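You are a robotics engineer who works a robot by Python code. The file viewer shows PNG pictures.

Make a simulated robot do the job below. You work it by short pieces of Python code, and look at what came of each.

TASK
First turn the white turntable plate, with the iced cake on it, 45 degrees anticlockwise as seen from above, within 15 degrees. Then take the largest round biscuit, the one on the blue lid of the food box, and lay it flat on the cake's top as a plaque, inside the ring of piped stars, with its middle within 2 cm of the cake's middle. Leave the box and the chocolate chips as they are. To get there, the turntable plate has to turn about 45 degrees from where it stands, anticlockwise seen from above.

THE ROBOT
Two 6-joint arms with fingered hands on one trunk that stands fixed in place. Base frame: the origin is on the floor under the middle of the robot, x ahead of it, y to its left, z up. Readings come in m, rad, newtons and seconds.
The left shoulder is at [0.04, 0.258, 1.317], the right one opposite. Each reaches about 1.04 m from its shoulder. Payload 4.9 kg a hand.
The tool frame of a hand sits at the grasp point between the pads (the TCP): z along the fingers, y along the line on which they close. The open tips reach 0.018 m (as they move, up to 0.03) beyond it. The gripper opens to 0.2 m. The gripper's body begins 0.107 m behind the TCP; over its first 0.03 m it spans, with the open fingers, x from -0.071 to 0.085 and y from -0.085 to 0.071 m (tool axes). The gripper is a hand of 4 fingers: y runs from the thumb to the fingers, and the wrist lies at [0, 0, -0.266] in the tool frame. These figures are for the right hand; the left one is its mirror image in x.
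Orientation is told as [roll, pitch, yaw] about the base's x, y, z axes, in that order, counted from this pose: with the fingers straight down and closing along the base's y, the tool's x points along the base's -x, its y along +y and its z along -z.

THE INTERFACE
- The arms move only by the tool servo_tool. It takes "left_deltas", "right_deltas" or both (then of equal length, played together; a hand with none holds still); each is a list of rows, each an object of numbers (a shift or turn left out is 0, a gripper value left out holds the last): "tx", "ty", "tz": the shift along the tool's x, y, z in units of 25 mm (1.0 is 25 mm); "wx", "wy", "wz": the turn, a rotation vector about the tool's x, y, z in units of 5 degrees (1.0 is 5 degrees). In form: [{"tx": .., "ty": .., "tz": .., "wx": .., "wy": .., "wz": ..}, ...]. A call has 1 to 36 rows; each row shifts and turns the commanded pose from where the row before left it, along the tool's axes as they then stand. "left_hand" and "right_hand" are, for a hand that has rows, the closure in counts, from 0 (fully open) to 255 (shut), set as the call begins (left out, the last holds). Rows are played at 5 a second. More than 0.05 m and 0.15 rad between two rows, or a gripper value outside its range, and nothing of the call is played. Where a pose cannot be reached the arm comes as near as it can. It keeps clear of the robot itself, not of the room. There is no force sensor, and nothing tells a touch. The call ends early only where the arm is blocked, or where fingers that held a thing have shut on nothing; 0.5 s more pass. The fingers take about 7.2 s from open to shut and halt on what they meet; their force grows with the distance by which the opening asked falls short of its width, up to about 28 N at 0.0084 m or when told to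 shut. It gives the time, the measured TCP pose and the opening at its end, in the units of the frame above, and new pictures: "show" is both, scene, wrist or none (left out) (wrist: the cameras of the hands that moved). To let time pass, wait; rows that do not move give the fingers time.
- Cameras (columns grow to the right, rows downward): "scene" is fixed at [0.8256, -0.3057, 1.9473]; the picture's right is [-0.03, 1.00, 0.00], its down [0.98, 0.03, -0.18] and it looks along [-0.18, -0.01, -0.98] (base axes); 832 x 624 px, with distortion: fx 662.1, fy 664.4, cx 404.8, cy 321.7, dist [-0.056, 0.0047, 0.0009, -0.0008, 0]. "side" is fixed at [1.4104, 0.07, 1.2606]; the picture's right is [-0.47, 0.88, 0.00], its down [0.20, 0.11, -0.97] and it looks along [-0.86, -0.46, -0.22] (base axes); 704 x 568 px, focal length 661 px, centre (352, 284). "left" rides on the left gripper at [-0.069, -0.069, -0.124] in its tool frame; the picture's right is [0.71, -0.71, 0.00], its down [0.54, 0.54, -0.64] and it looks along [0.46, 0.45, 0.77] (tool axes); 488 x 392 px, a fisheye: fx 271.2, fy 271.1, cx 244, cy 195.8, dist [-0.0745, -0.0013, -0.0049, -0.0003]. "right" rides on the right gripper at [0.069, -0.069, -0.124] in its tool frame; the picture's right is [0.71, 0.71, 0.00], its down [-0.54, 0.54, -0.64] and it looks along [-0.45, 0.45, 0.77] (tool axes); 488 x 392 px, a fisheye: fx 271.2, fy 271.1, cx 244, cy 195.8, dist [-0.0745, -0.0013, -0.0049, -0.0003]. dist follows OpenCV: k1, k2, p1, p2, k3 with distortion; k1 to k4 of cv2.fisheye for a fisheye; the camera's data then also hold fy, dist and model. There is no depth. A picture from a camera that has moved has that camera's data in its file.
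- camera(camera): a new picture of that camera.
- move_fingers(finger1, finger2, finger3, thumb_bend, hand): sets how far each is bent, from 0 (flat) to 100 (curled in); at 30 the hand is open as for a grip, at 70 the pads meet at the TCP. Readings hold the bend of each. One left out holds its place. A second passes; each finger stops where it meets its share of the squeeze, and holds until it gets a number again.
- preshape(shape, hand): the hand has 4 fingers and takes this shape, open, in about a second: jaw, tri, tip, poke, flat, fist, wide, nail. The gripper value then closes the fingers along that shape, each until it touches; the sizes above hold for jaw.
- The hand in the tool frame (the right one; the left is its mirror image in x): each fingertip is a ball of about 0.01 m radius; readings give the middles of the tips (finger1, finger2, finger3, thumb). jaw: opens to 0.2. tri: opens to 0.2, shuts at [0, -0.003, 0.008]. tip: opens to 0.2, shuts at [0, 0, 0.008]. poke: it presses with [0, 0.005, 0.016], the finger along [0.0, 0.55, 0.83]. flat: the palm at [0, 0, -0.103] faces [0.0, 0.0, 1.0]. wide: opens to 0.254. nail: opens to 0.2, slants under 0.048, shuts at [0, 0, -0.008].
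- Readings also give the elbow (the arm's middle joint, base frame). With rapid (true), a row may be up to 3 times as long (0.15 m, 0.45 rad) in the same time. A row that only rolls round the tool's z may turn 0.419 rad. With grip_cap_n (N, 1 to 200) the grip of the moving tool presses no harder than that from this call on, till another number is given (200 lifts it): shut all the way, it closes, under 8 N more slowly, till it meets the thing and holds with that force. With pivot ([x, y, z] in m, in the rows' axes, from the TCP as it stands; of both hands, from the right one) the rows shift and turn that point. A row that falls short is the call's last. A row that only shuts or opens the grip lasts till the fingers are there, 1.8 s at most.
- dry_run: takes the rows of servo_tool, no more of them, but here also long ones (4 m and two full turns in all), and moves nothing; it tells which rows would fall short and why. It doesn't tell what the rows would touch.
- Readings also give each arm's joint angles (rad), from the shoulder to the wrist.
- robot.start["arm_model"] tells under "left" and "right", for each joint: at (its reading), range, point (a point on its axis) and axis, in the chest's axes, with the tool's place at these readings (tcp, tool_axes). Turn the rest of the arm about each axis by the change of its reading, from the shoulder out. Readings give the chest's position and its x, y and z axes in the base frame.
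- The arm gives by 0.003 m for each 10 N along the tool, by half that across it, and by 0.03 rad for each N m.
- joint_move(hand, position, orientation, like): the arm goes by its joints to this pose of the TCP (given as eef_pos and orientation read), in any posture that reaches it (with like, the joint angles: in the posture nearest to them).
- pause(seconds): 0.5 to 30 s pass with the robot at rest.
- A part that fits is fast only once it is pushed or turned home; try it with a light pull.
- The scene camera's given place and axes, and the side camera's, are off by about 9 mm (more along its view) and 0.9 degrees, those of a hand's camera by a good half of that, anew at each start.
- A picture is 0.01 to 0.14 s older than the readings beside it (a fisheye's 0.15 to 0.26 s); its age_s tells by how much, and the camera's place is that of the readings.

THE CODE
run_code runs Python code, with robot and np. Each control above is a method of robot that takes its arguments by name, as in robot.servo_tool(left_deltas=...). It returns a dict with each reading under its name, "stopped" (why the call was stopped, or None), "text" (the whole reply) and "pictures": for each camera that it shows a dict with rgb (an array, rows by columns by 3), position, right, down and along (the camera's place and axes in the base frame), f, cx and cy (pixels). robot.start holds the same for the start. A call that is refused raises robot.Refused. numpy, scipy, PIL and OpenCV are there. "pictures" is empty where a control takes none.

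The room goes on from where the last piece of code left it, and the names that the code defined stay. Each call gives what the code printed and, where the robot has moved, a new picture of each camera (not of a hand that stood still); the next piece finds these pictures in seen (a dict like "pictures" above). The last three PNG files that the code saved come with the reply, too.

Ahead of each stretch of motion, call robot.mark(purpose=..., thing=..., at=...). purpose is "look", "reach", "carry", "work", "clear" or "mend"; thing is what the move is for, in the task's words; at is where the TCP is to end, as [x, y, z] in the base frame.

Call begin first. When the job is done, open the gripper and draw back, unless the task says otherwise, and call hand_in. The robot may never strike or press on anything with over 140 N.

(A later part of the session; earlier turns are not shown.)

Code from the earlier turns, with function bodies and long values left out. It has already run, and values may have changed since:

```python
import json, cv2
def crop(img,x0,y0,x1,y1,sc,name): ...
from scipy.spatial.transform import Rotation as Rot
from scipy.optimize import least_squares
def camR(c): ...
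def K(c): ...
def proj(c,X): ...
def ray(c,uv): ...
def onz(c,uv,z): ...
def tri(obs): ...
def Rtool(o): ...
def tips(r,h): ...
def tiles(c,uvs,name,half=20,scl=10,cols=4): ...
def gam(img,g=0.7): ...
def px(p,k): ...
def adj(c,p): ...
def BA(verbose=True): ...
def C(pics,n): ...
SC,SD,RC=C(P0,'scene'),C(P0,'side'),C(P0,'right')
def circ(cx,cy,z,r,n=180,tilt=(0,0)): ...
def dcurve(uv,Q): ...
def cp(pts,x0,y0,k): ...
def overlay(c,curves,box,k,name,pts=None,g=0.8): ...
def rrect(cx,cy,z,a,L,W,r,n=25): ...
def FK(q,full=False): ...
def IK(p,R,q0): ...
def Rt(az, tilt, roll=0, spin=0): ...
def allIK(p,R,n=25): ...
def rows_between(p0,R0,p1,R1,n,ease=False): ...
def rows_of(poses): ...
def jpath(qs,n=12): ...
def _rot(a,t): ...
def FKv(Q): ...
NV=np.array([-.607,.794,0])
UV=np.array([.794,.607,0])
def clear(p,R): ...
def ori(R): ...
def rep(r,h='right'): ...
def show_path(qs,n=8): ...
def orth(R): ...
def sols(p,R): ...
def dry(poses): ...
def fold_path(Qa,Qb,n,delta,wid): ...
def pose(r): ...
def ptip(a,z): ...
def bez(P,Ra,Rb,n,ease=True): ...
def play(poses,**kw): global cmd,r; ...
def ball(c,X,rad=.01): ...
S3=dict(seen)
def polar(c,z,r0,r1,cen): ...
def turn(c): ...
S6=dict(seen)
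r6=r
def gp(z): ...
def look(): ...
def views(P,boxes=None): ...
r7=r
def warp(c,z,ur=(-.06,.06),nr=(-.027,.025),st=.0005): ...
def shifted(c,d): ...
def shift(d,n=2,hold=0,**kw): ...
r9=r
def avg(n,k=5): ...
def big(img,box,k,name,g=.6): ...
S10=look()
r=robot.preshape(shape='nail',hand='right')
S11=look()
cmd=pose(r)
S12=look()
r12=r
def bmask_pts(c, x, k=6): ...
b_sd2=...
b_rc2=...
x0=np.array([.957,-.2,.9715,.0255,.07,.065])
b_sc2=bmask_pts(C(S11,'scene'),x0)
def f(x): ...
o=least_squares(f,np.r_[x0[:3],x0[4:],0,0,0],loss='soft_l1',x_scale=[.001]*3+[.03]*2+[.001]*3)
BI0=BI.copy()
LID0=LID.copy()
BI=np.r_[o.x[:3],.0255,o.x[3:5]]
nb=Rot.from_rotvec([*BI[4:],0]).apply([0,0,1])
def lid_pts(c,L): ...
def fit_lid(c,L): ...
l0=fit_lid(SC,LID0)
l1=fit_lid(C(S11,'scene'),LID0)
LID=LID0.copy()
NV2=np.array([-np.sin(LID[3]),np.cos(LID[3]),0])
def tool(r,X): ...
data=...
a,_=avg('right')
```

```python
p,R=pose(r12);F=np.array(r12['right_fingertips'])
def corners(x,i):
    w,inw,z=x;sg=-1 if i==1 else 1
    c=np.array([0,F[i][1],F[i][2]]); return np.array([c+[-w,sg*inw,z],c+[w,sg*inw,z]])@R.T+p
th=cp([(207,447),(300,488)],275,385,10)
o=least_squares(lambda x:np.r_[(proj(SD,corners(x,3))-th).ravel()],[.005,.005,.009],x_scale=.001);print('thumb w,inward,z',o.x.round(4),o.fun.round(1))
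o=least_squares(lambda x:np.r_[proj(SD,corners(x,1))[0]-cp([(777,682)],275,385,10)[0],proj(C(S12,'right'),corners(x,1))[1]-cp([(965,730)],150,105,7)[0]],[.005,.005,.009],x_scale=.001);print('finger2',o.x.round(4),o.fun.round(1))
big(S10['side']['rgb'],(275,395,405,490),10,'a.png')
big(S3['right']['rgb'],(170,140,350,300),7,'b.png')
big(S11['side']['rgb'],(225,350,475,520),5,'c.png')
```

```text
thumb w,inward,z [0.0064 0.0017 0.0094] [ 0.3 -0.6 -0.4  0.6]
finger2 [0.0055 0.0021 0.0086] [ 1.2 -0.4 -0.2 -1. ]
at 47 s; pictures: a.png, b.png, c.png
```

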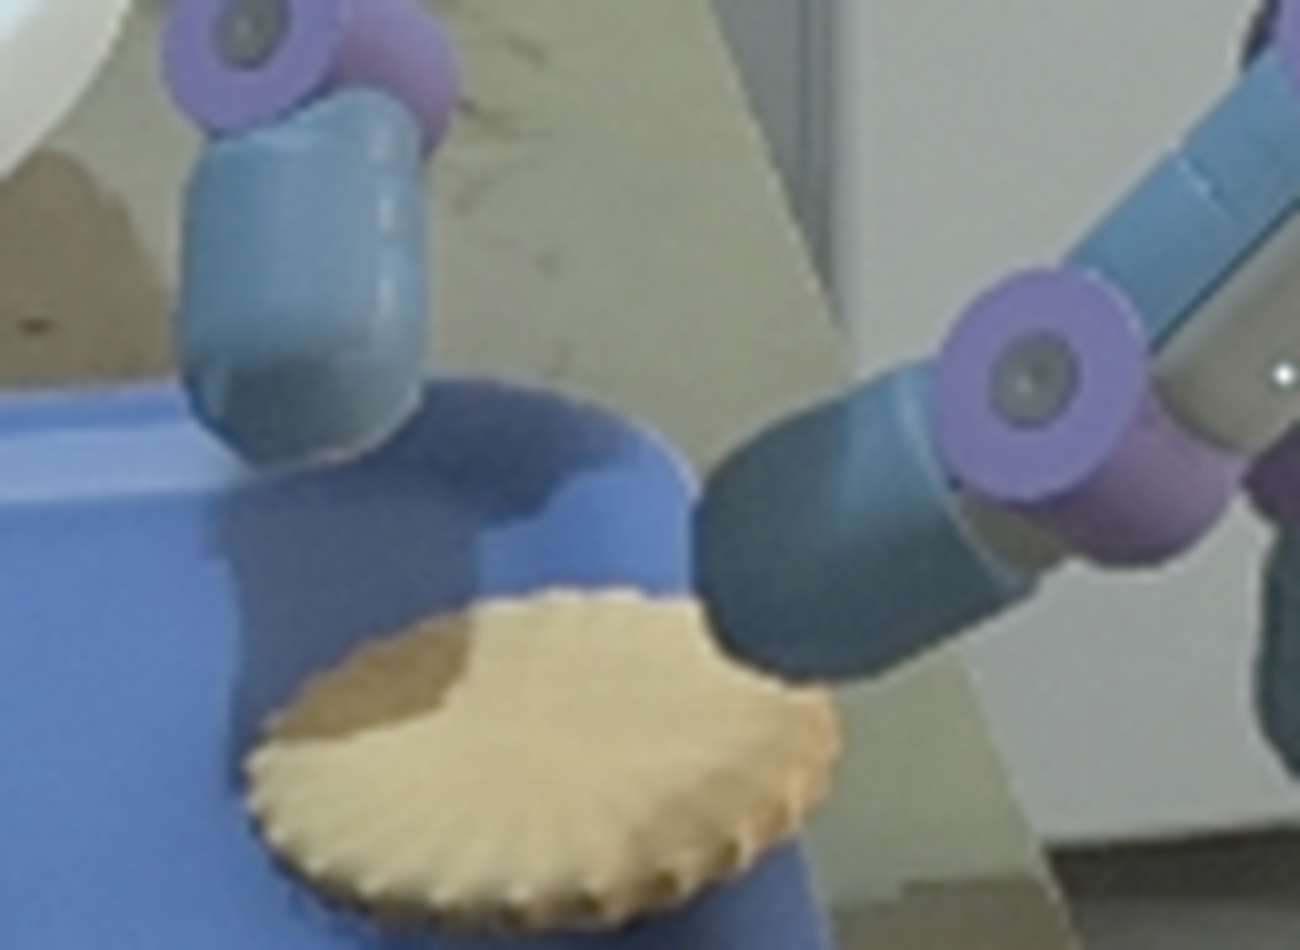

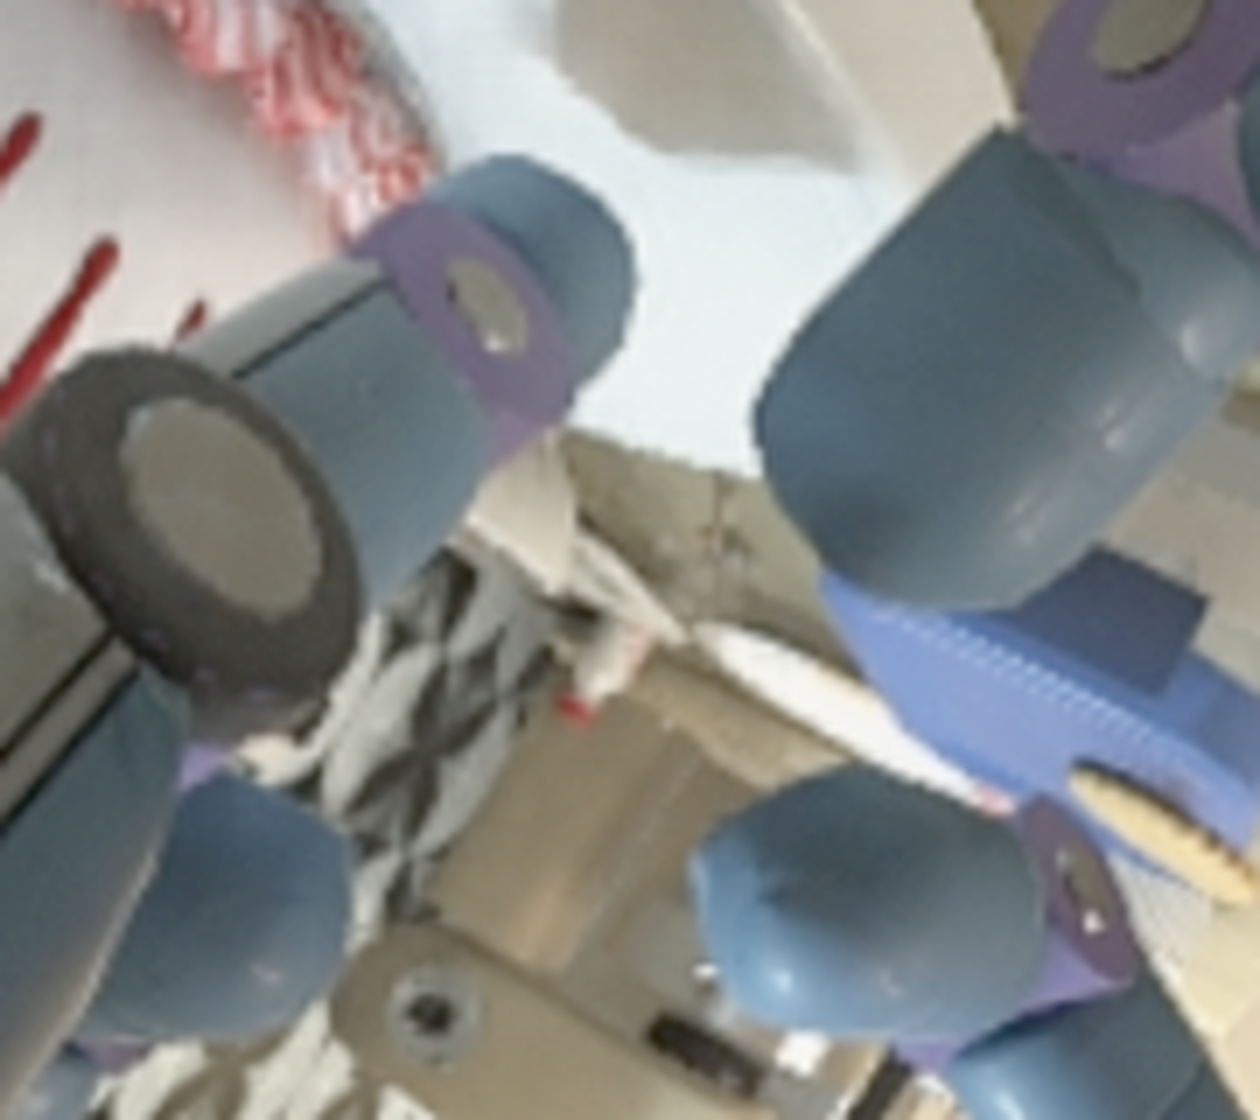

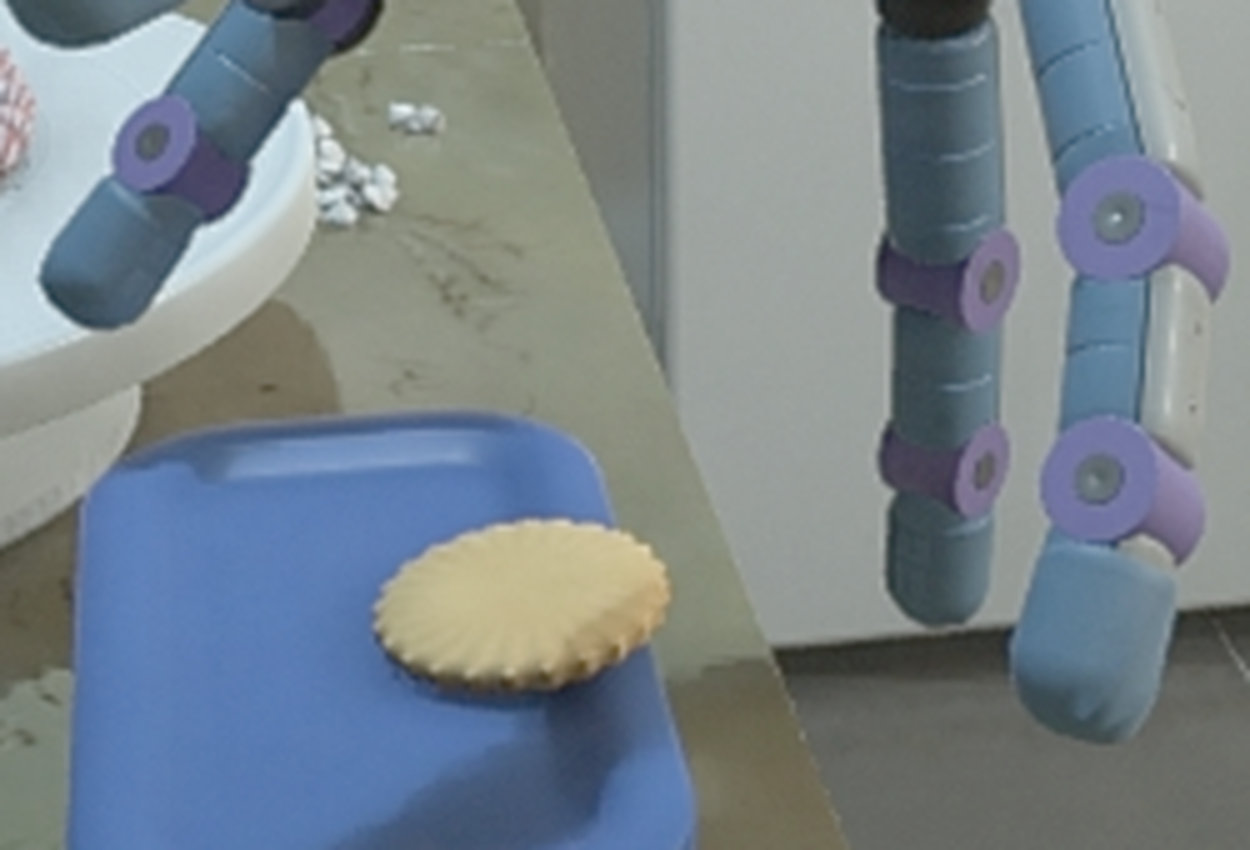

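```python
TH=np.array([0,-.0367,-.003])
def at_thumb(X,R): return np.array(X)-R@TH
for az in (-10,-13,-16,-19):
    for th in (41,44,47):
        R=Rt(az,th,-1); p=np.array([.962,-.180,.974])+R[:,2]*.007
        q2,e=IK(p,R,r['right_joint angles'])
        f1=p+R@[.146,0,-.013]; f1b=p+R@[.1265,0,.001]
        print(az,th,q2.round(2),round(e,4),'f1',((f1-[.5372,-.4404,0])@NV).round(3),((f1b-[.5372,-.4404,0])@NV).round(3),f1[2].round(3),dry(bez([cmd[0],p],cmd[1],R,4))[:120],'|',dry(bez([cmd[0],p+[0,.01,.03]],cmd[1],R,4))[:90])
```

```text
-10 41 [ 1.29 -0.14  0.    0.17 -0.11 -0.92 -0.88] 0.003 f1 0.032 0.014 0.883 right hand would fall short: row 4 (row 4: the arm is stretched; short by 0.006 m and 0.017 rad; no clear posture reache | every row is in reach
-10 44 [ 1.17 -0.15  0.    0.36 -0.11 -0.96 -0.88] 0.0 f1 0.028 0.011 0.877 every row is in reach | every row is in reach
-10 47 [ 1.09 -0.16  0.    0.5  -0.14 -0.96 -0.89] 0.0 f1 0.024 0.007 0.871 every row is in reach | every row is in reach
-13 41 [ 1.29 -0.15  0.    0.17 -0.15 -0.93 -0.79] 0.0053 f1 0.036 0.017 0.883 right hand would fall short: row 3, 4 (row 3: the arm is stretched; short by 0.004 m and 0.0 rad; no clear posture reach | right hand would fall short: row 4 (row 4: the arm is stretched; short by 0.004 m and 0.01
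-13 44 [ 1.25 -0.16  0.    0.22 -0.2  -0.92 -0.77] 0.0 f1 0.032 0.014 0.877 every row is in reach | every row is in reach
-13 47 [ 1.12 -0.17  0.    0.44 -0.21 -0.96 -0.79] 0.0 f1 0.028 0.01 0.871 every row is in reach | every row is in reach
-16 41 [ 1.28 -0.16  0.    0.17 -0.2  -0.95 -0.71] 0.008 f1 0.04 0.02 0.883 right hand would fall short: row 3, 4 (row 3: the arm is stretched; short by 0.009 m and 0.017 rad; no clear posture rea | right hand would fall short: row 3, 4 (row 3: the arm is stretched; short by 0.004 m and 0
-16 44 [ 1.27 -0.17  0.    0.17 -0.26 -0.91 -0.68] 0.0028 f1 0.036 0.016 0.877 right hand would fall short: row 4 (row 4: the arm is stretched; short by 0.005 m and 0.0 rad; no clear posture reaches  | right hand would fall short: row 4 (row 4: the arm would meet the other arm; short by 0.00
-16 47 [ 1.17 -0.18  0.    0.34 -0.29 -0.94 -0.68] 0.0 f1 0.031 0.012 0.871 right hand would fall short: row 4 (row 4: the arm would meet the other arm; short by 0.004 m and 0.017 rad; no clear po | right hand would fall short: row 4 (row 4: the arm would meet the other arm; short by 0.00
-19 41 [ 1.28 -0.17  0.    0.17 -0.24 -0.96 -0.63] 0.0109 f1 0.043 0.023 0.883 right hand would fall short: row 3, 4 (row 3: the arm is stretched; short by 0.012 m and 0.017 rad; no clear posture rea | right hand would fall short: row 3, 4 (row 3: the arm is stretched; short by 0.007 m and 0
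-19 44 [ 1.27 -0.18  0.    0.17 -0.3  -0.93 -0.6 ] 0.006 f1 0.039 0.019 0.877 right hand would fall short: row 3, 4 (row 3: the arm is stretched; short by 0.005 m and 0.017 rad; no clear posture rea | right hand would fall short: row 4 (row 4: the arm would meet the other arm; short by 0.00
-19 47 [ 1.26 -0.18  0.    0.17 -0.38 -0.89 -0.56] 0.0015 f1 0.034 0.015 0.871 right hand would fall short: row 3, 4 (row 3: the arm would meet the other arm; short by 0.004 m and 0.017 rad; no clear | right hand would fall short: row 3, 4 (row 3: the arm would meet the other arm; short by 0
at 47 s; pictures: scene, side
```

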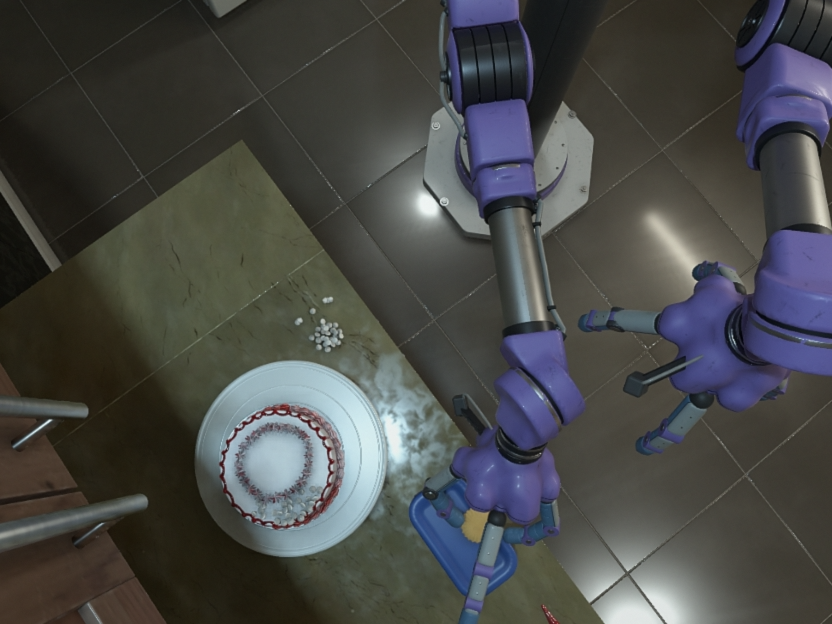

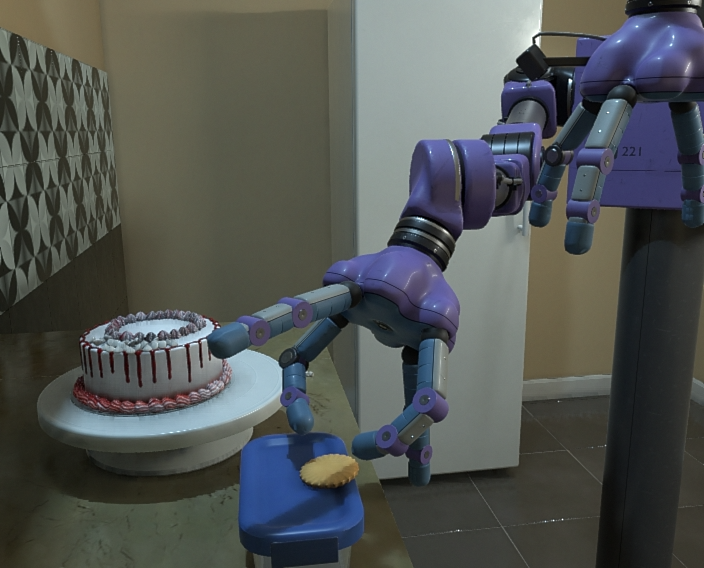

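```python
Ra=Rt(-13,43.5,3.4)
g=at_thumb([.9505,-.2340,.9777],Ra)
print('f1 clearance',((g+Ra@[.146,0,-.013]-[.5372,-.4404,0])@NV).round(3))
robot.mark(purpose='mend',thing='largest round biscuit',at=[float(a) for a in g])
ps=bez([cmd[0],g+[0,0,.018],g+[0,0,.006],g],cmd[1],Ra,8)
play(ps)
BX=[('side',(275,405,415,515),9,'a.png'),('right',(150,90,340,265),7,'b.png'),('scene',(420,470,570,580),9,'c.png')]
S13=look();r13=r;views(S13,BX)
```

```text
f1 clearance 0.027
stopped None t 49.4
  eef_pos [0.9595, -0.1995, 0.9777]
  orientation [0.08, -0.754, -0.277]
  gripper_width 0.0547
  shape nail
  bend [0.0, 62.0, 0.0, 53.0]
  fingertips [[0.1462, 0.0003, -0.0132], [-0.0002, 0.0368, -0.0025], [-0.1463, 0.0, -0.0135], [0.0006, -0.0367, -0.0034]]
  joint angles [1.089, -0.122, 0.0, 0.552, 0.002, -1.072, -0.86]
  tips base [[0.8481, -0.1686, 0.8872], [0.966, -0.1634, 0.9818], [1.0529, -0.2272, 1.0877], [0.9487, -0.2347, 0.9776]]
  cmd [ 0.9608 -0.1986  0.9777] [ 0.082 -0.758 -0.283]
at 49 s; pictures: scene, right, side, a.png, b.png, c.png
```

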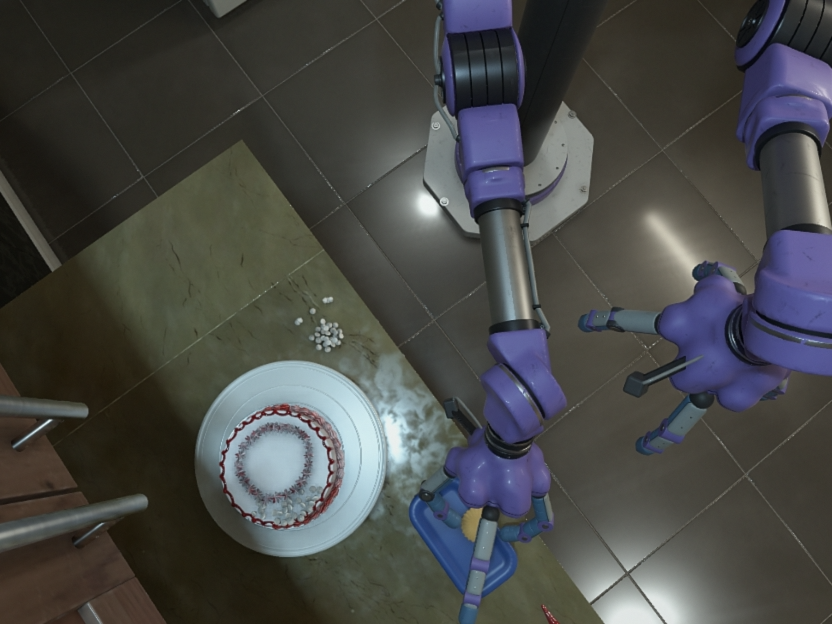

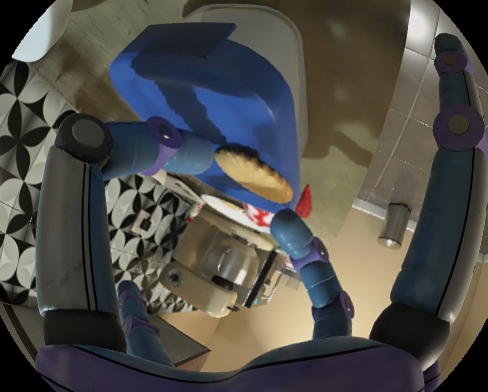

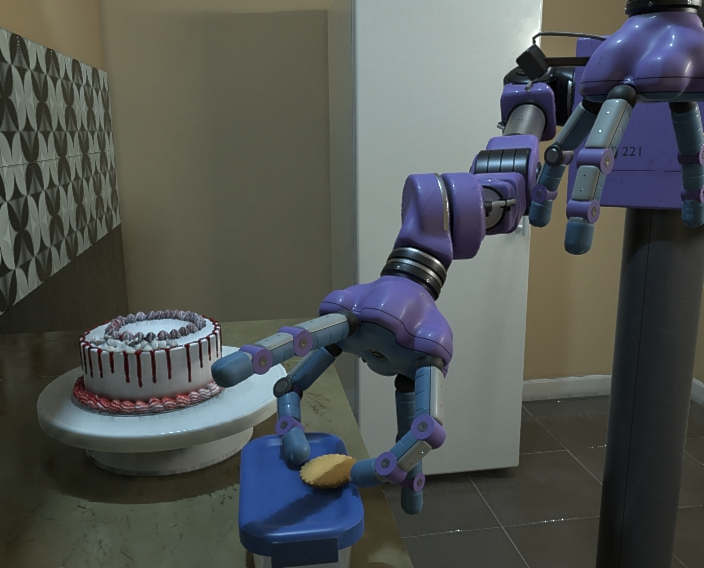

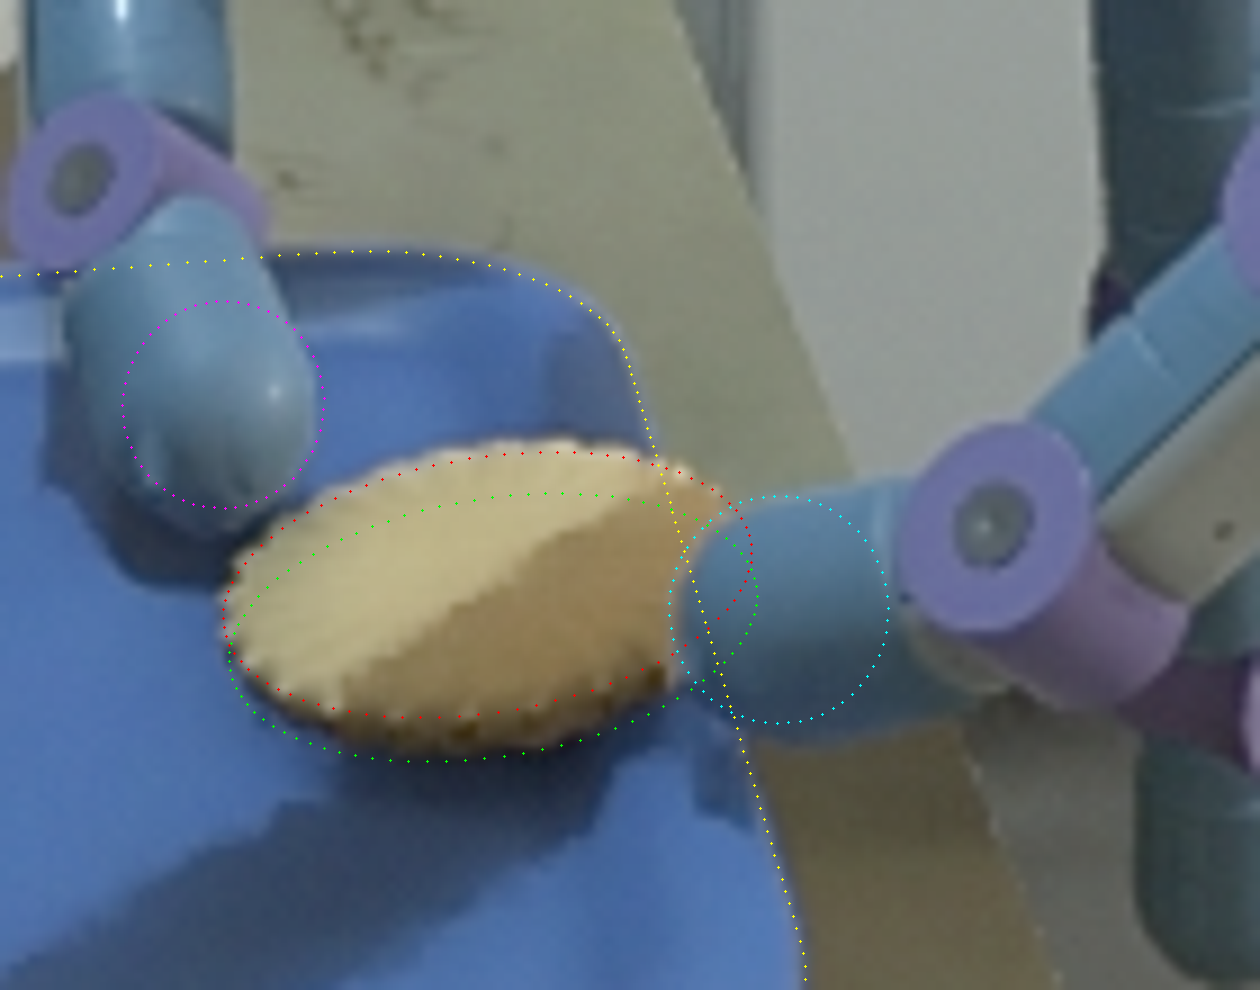

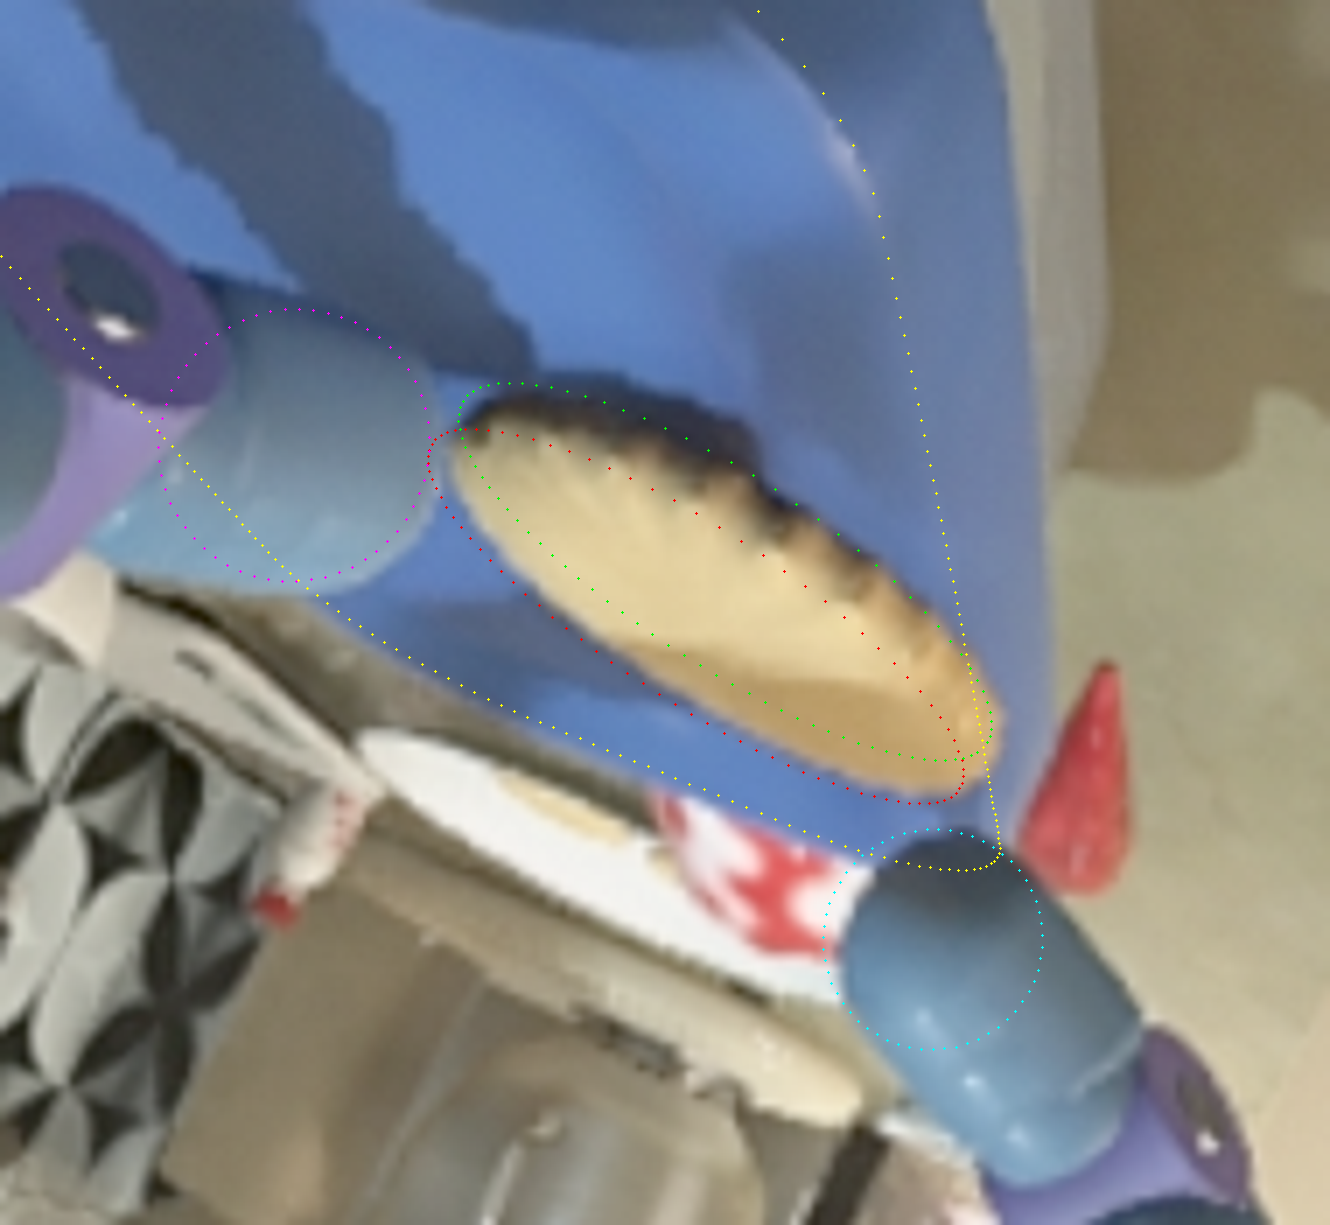

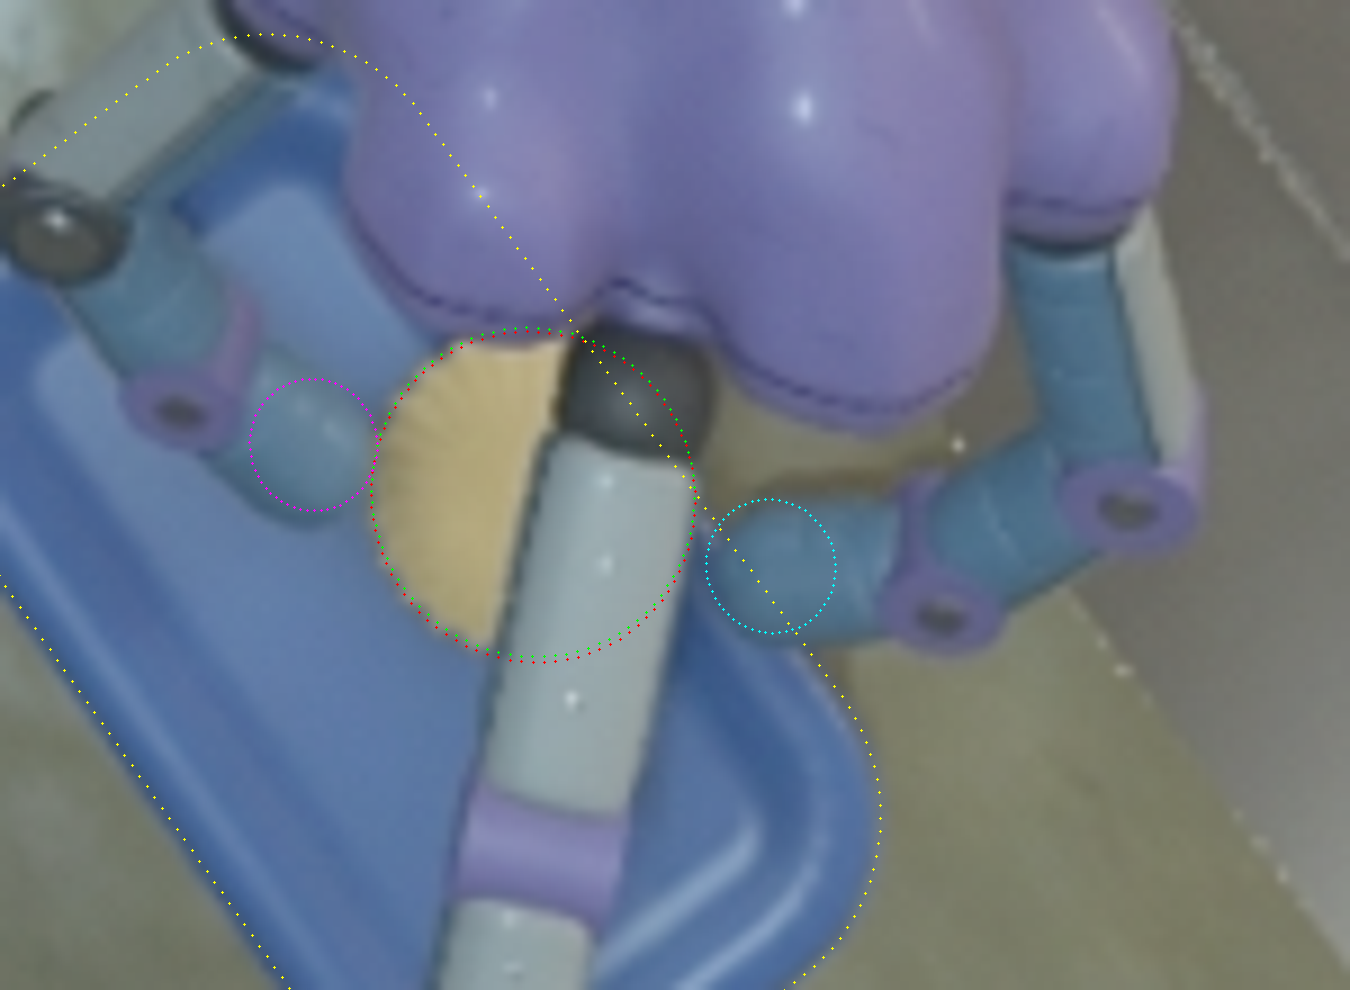

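```python
Rb=Rt(-11,44,2)
def thumb_path(P,Ra,Rb,n):
    return [(at_thumb(p,R),R) for p,R in bez(P,Ra,Rb,n)]
def thumb_now(): return cmd[0]+cmd[1]@TH
ps=thumb_path([thumb_now(),[.9535,-.2320,.9777],[.9530,-.2290,.9777],[.9540,-.2190,.9777]],cmd[1],Rb,8)
robot.mark(purpose='mend',thing='largest round biscuit',at=[float(a) for a in ps[-1][0]])
play(ps)
S14=look();r14=r
def bpts(c,x,span=5):
    Q=proj(c,circ(*x[:4],n=91,tilt=x[4:]))[:-1]; im=c['rgb'].astype(np.float32); f=im[...,0]; gq=im[...,0]-im[...,2]
    N=np.roll(Q,-1,0)-np.roll(Q,1,0);N=np.c_[N[:,1],-N[:,0]];N/=np.linalg.norm(N,axis=1)[:,None]
    if (N*(Q-Q.mean(0))).sum()<0:N=-N
    out=[]
    for q,d in zip(Q,N):
        t=np.arange(-span,span,.1); uv=(q+t[:,None]*d).astype(np.float32)
        v=cv2.remap(f,uv[None,:,0],uv[None,:,1],cv2.INTER_LINEAR)[0];w=cv2.remap(gq,uv[None,:,0],uv[None,:,1],cv2.INTER_LINEAR)[0]
        bg=cv2.remap(im[...,2]-im[...,1],uv[None,:,0],uv[None,:,1],cv2.INTER_LINEAR)[0]
        if w[0]>25 and bg[-1]>25: out.append(uv[np.argmax(v<(v[:10].mean()+v[-10:].mean())/2)])
    return np.array(out)
def fit_b(P,x):
    x=np.array(x,float)
    for sp in (8,5,4):
        cs=[C(P,n) for n in ('scene','side','right')]; pts=[bpts(c,x,sp) for c in cs]
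        def f(y):
            Q=circ(*y[:3],.0252,tilt=y[3:5])
            return np.r_[dcurve(pts[0],proj(cs[0],Q)),dcurve(pts[1],proj(cs[1],Q)),dcurve(pts[2],proj(shifted(cs[2],y[5:8]),Q)),y[5:8]/.001]
        o=least_squares(f,np.r_[x[:3],x[4:],0,0,0],loss='cauchy',f_scale=.7,x_scale=[.001]*3+[.03]*2+[.001]*3); x=np.r_[o.x[:3],.0255,o.x[3:5]]
    n_=Rot.from_rotvec([*x[4:],0]).apply([0,0,1])
    print('biscuit',x[:3].round(4),'tilt out/along',np.degrees(-n_@NV2).round(1),np.degrees(-n_@UV).round(1),'to edge',(LID[5]/2-(x[:3]-LID[:3])@NV2).round(4),[len(p) for p in pts],o.x[5:].round(4),np.median(abs(o.fun)).round(2))
    return x,n_
fit_b(S6,BI0);fit_b(S12,BI);fit_b(S13,BI)
print('lid',fit_lid(C(S14,'scene'),LID)-l1)
BI,nb=fit_b(S14,BI+[.001,.011,0,0,0,0]);views(S14,BX)
```

```text
stopped None t 51.4
  eef_pos [0.9628, -0.1819, 0.9765]
  orientation [0.056, -0.76, -0.229]
  gripper_width 0.0547
  shape nail
  bend [0.0, 62.0, 0.0, 53.0]
  fingertips [[0.1462, 0.0003, -0.0132], [-0.0002, 0.0368, -0.0025], [-0.1463, 0.0, -0.0135], [0.0006, -0.0367, -0.0034]]
  joint angles [1.105, -0.14, 0.0, 0.515, -0.017, -1.045, -0.887]
  tips base [[0.8506, -0.1562, 0.8853], [0.9682, -0.1456, 0.9799], [1.0569, -0.2046, 1.0871], [0.9531, -0.2175, 0.9771]]
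  cmd [ 0.9631 -0.1833  0.9768] [ 0.049 -0.767 -0.226]
biscuit [ 0.9504 -0.197   0.972 ] tilt out/along 4.9 0.6 to edge 0.0152 [47, 29, 75] [ 0.0014 -0.0013  0.0001] 0.23
biscuit [ 0.9565 -0.1998  0.9723] tilt out/along 4.8 1.7 to edge 0.0211 [34, 32, 62] [ 0.0014 -0.0012 -0.0004] 0.24
biscuit [ 0.957  -0.1997  0.9719] tilt out/along 6.2 -0.1 to edge 0.0213 [36, 35, 45] [-0.0001 -0.0007  0.0009] 0.23
lid [ 0.00079953  0.00056781 -0.00262124]
biscuit [ 0.9586 -0.1862  0.9731] tilt out/along 7.4 1.4 to edge 0.0114 [43, 31, 30] [-0.0001  0.0002 -0.0007] 0.22
at 52 s; pictures: scene, right, side, a.png, b.png, c.png
```

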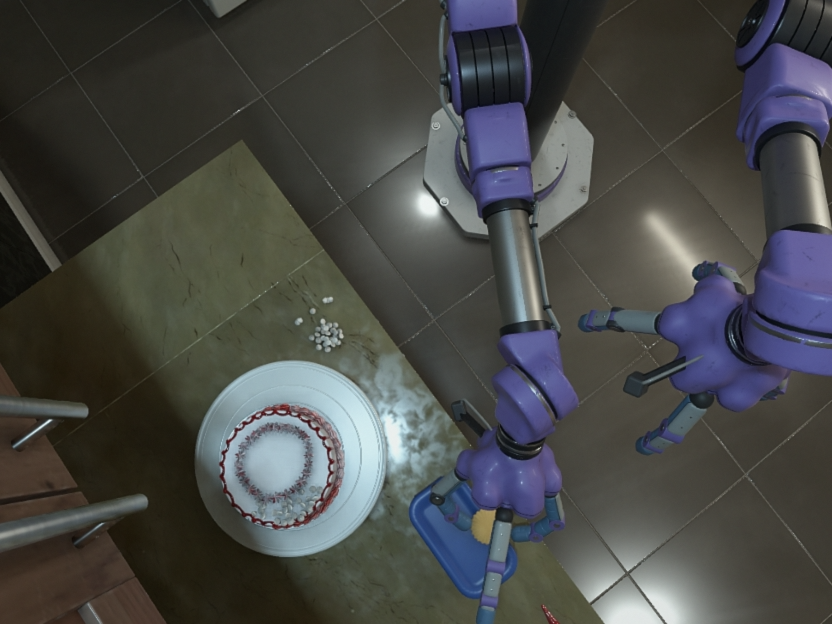

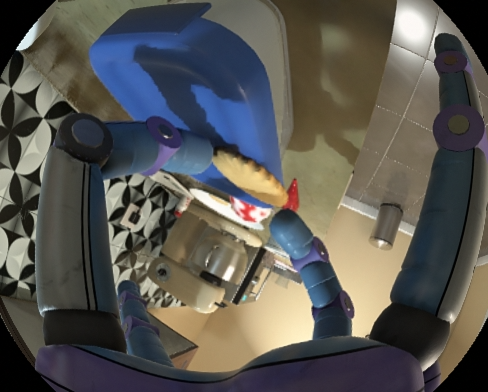

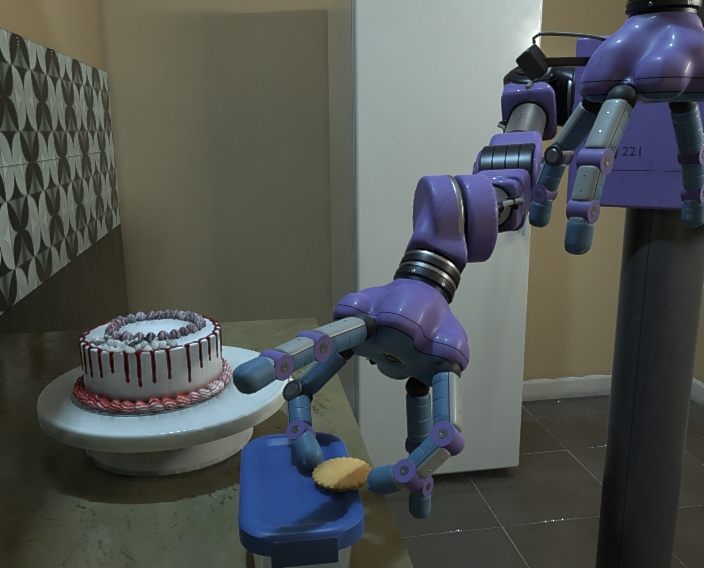

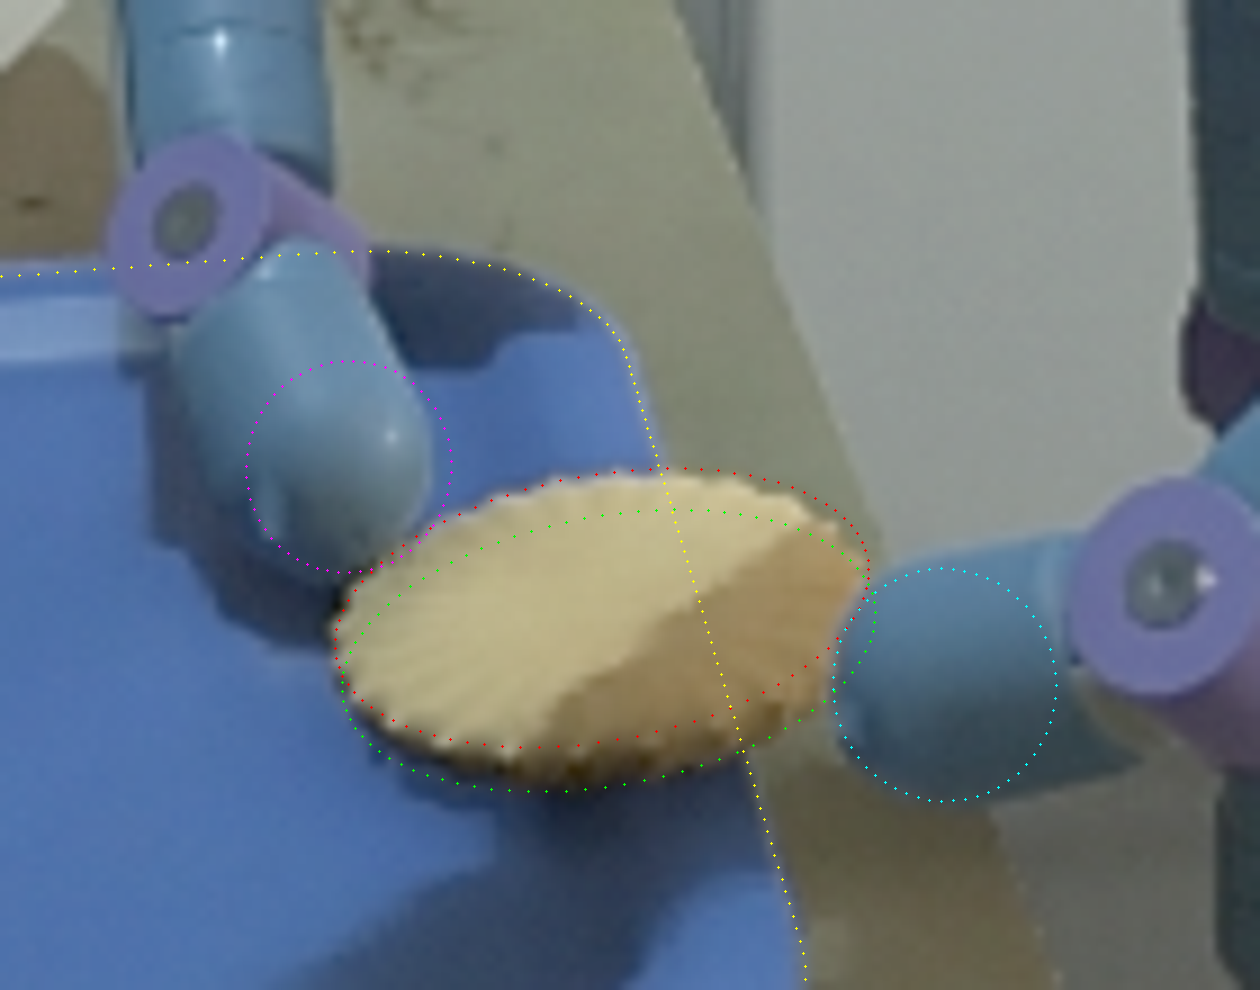

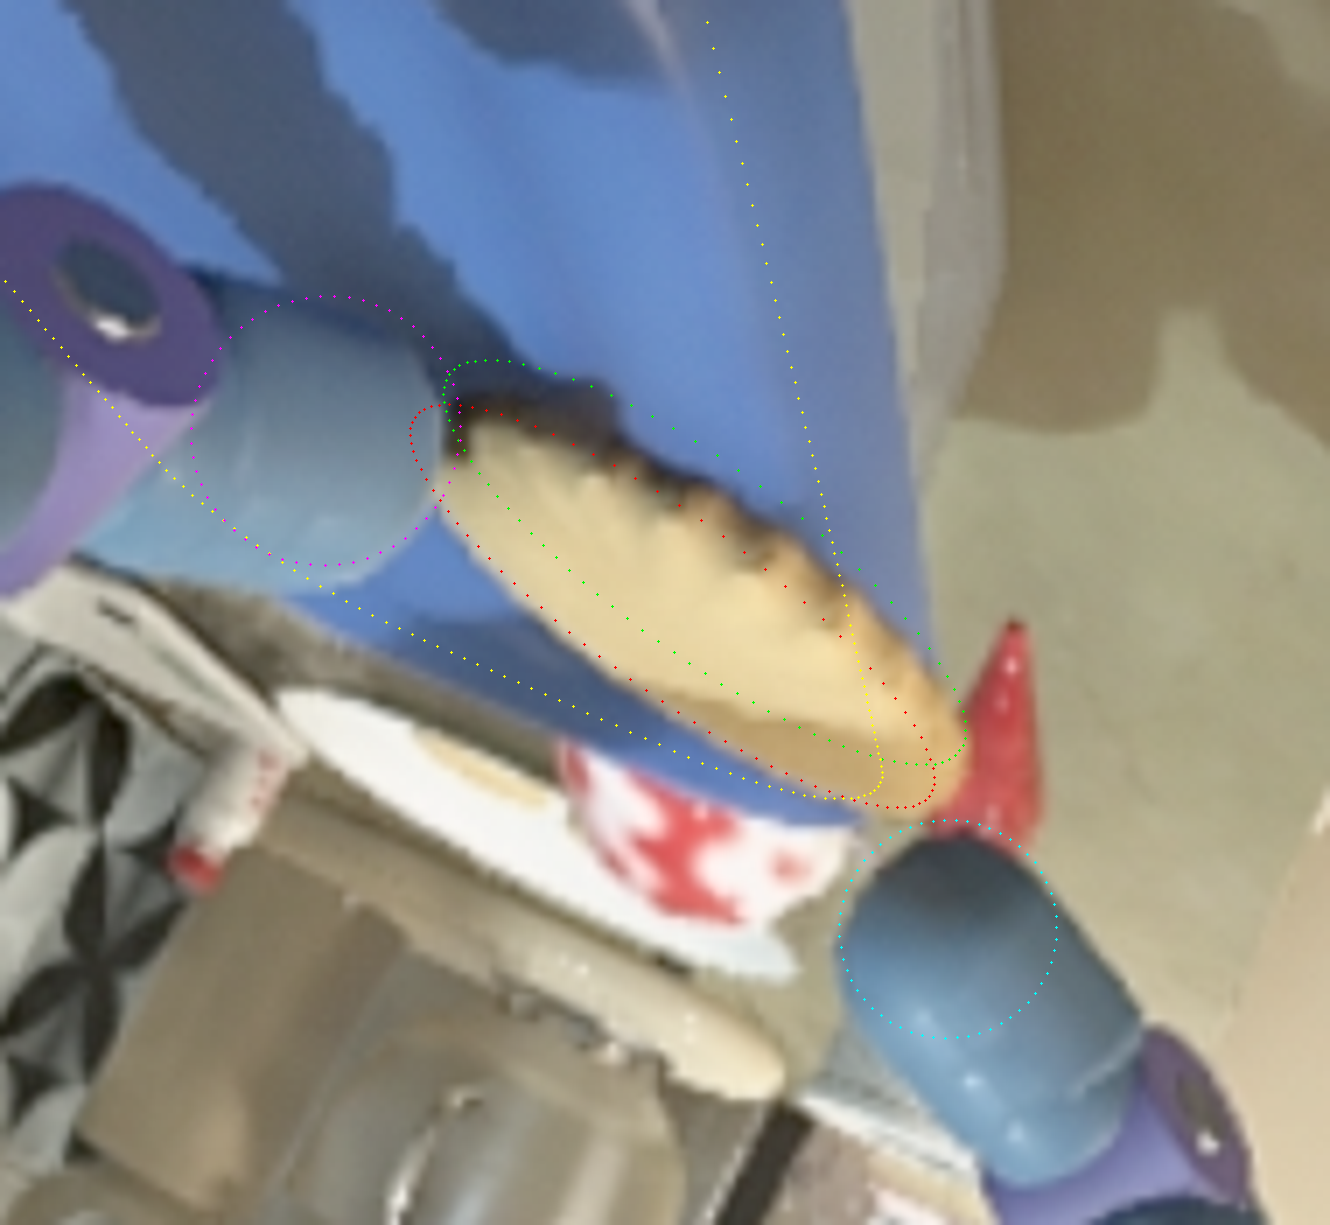

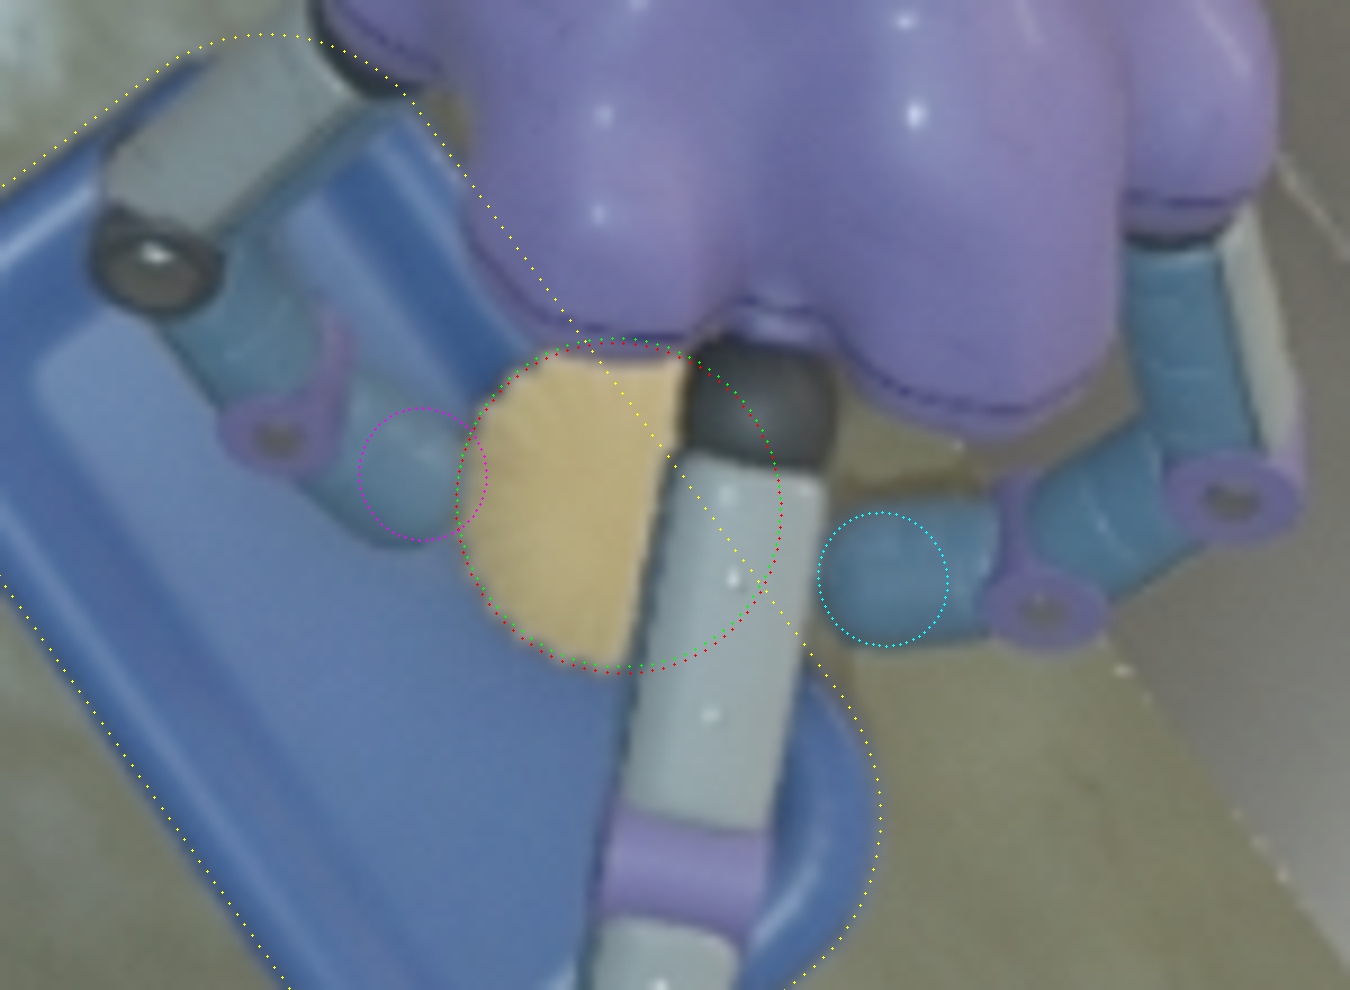

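```python
Rc_=Rt(-11,44,1)
t0_=thumb_now(); d=np.array([.16,.987,0])
P=[t0_,t0_+d*.0015,t0_+d*.003,t0_+d*.003,t0_+d*.003,t0_+d*.0015,t0_+d*.0002]
Rs=[cmd[1]]*5+[Rt(-11,44,1.5),Rc_]
play([(at_thumb(p,R),R) for p,R in zip(P,Rs)])
S15=look();r15=r
BI,nb=fit_b(S15,BI+[.0005,.003,0,0,0,0]);views(S15,BX)
```

```text
stopped None t 53.8
  eef_pos [0.9629, -0.1832, 0.9762]
  orientation [0.027, -0.767, -0.206]
  gripper_width 0.0547
  shape nail
  bend [0.0, 62.0, 0.0, 53.0]
  fingertips [[0.1462, 0.0003, -0.0132], [-0.0002, 0.0368, -0.0025], [-0.1463, 0.0, -0.0135], [0.0006, -0.0367, -0.0034]]
  joint angles [1.112, -0.143, 0.0, 0.501, -0.045, -1.038, -0.883]
  tips base [[0.8509, -0.1598, 0.8842], [0.9682, -0.1468, 0.9789], [1.0568, -0.2032, 1.0874], [0.9533, -0.2188, 0.9775]]
  cmd [ 0.9631 -0.1831  0.9762] [ 0.024 -0.768 -0.209]
biscuit [ 0.9579 -0.1834  0.9732] tilt out/along 0.1 0.3 to edge 0.0087 [44, 21, 34] [-0.     -0.0005 -0.0002] 0.28
at 54 s; pictures: scene, side, a.png, b.png, c.png
```

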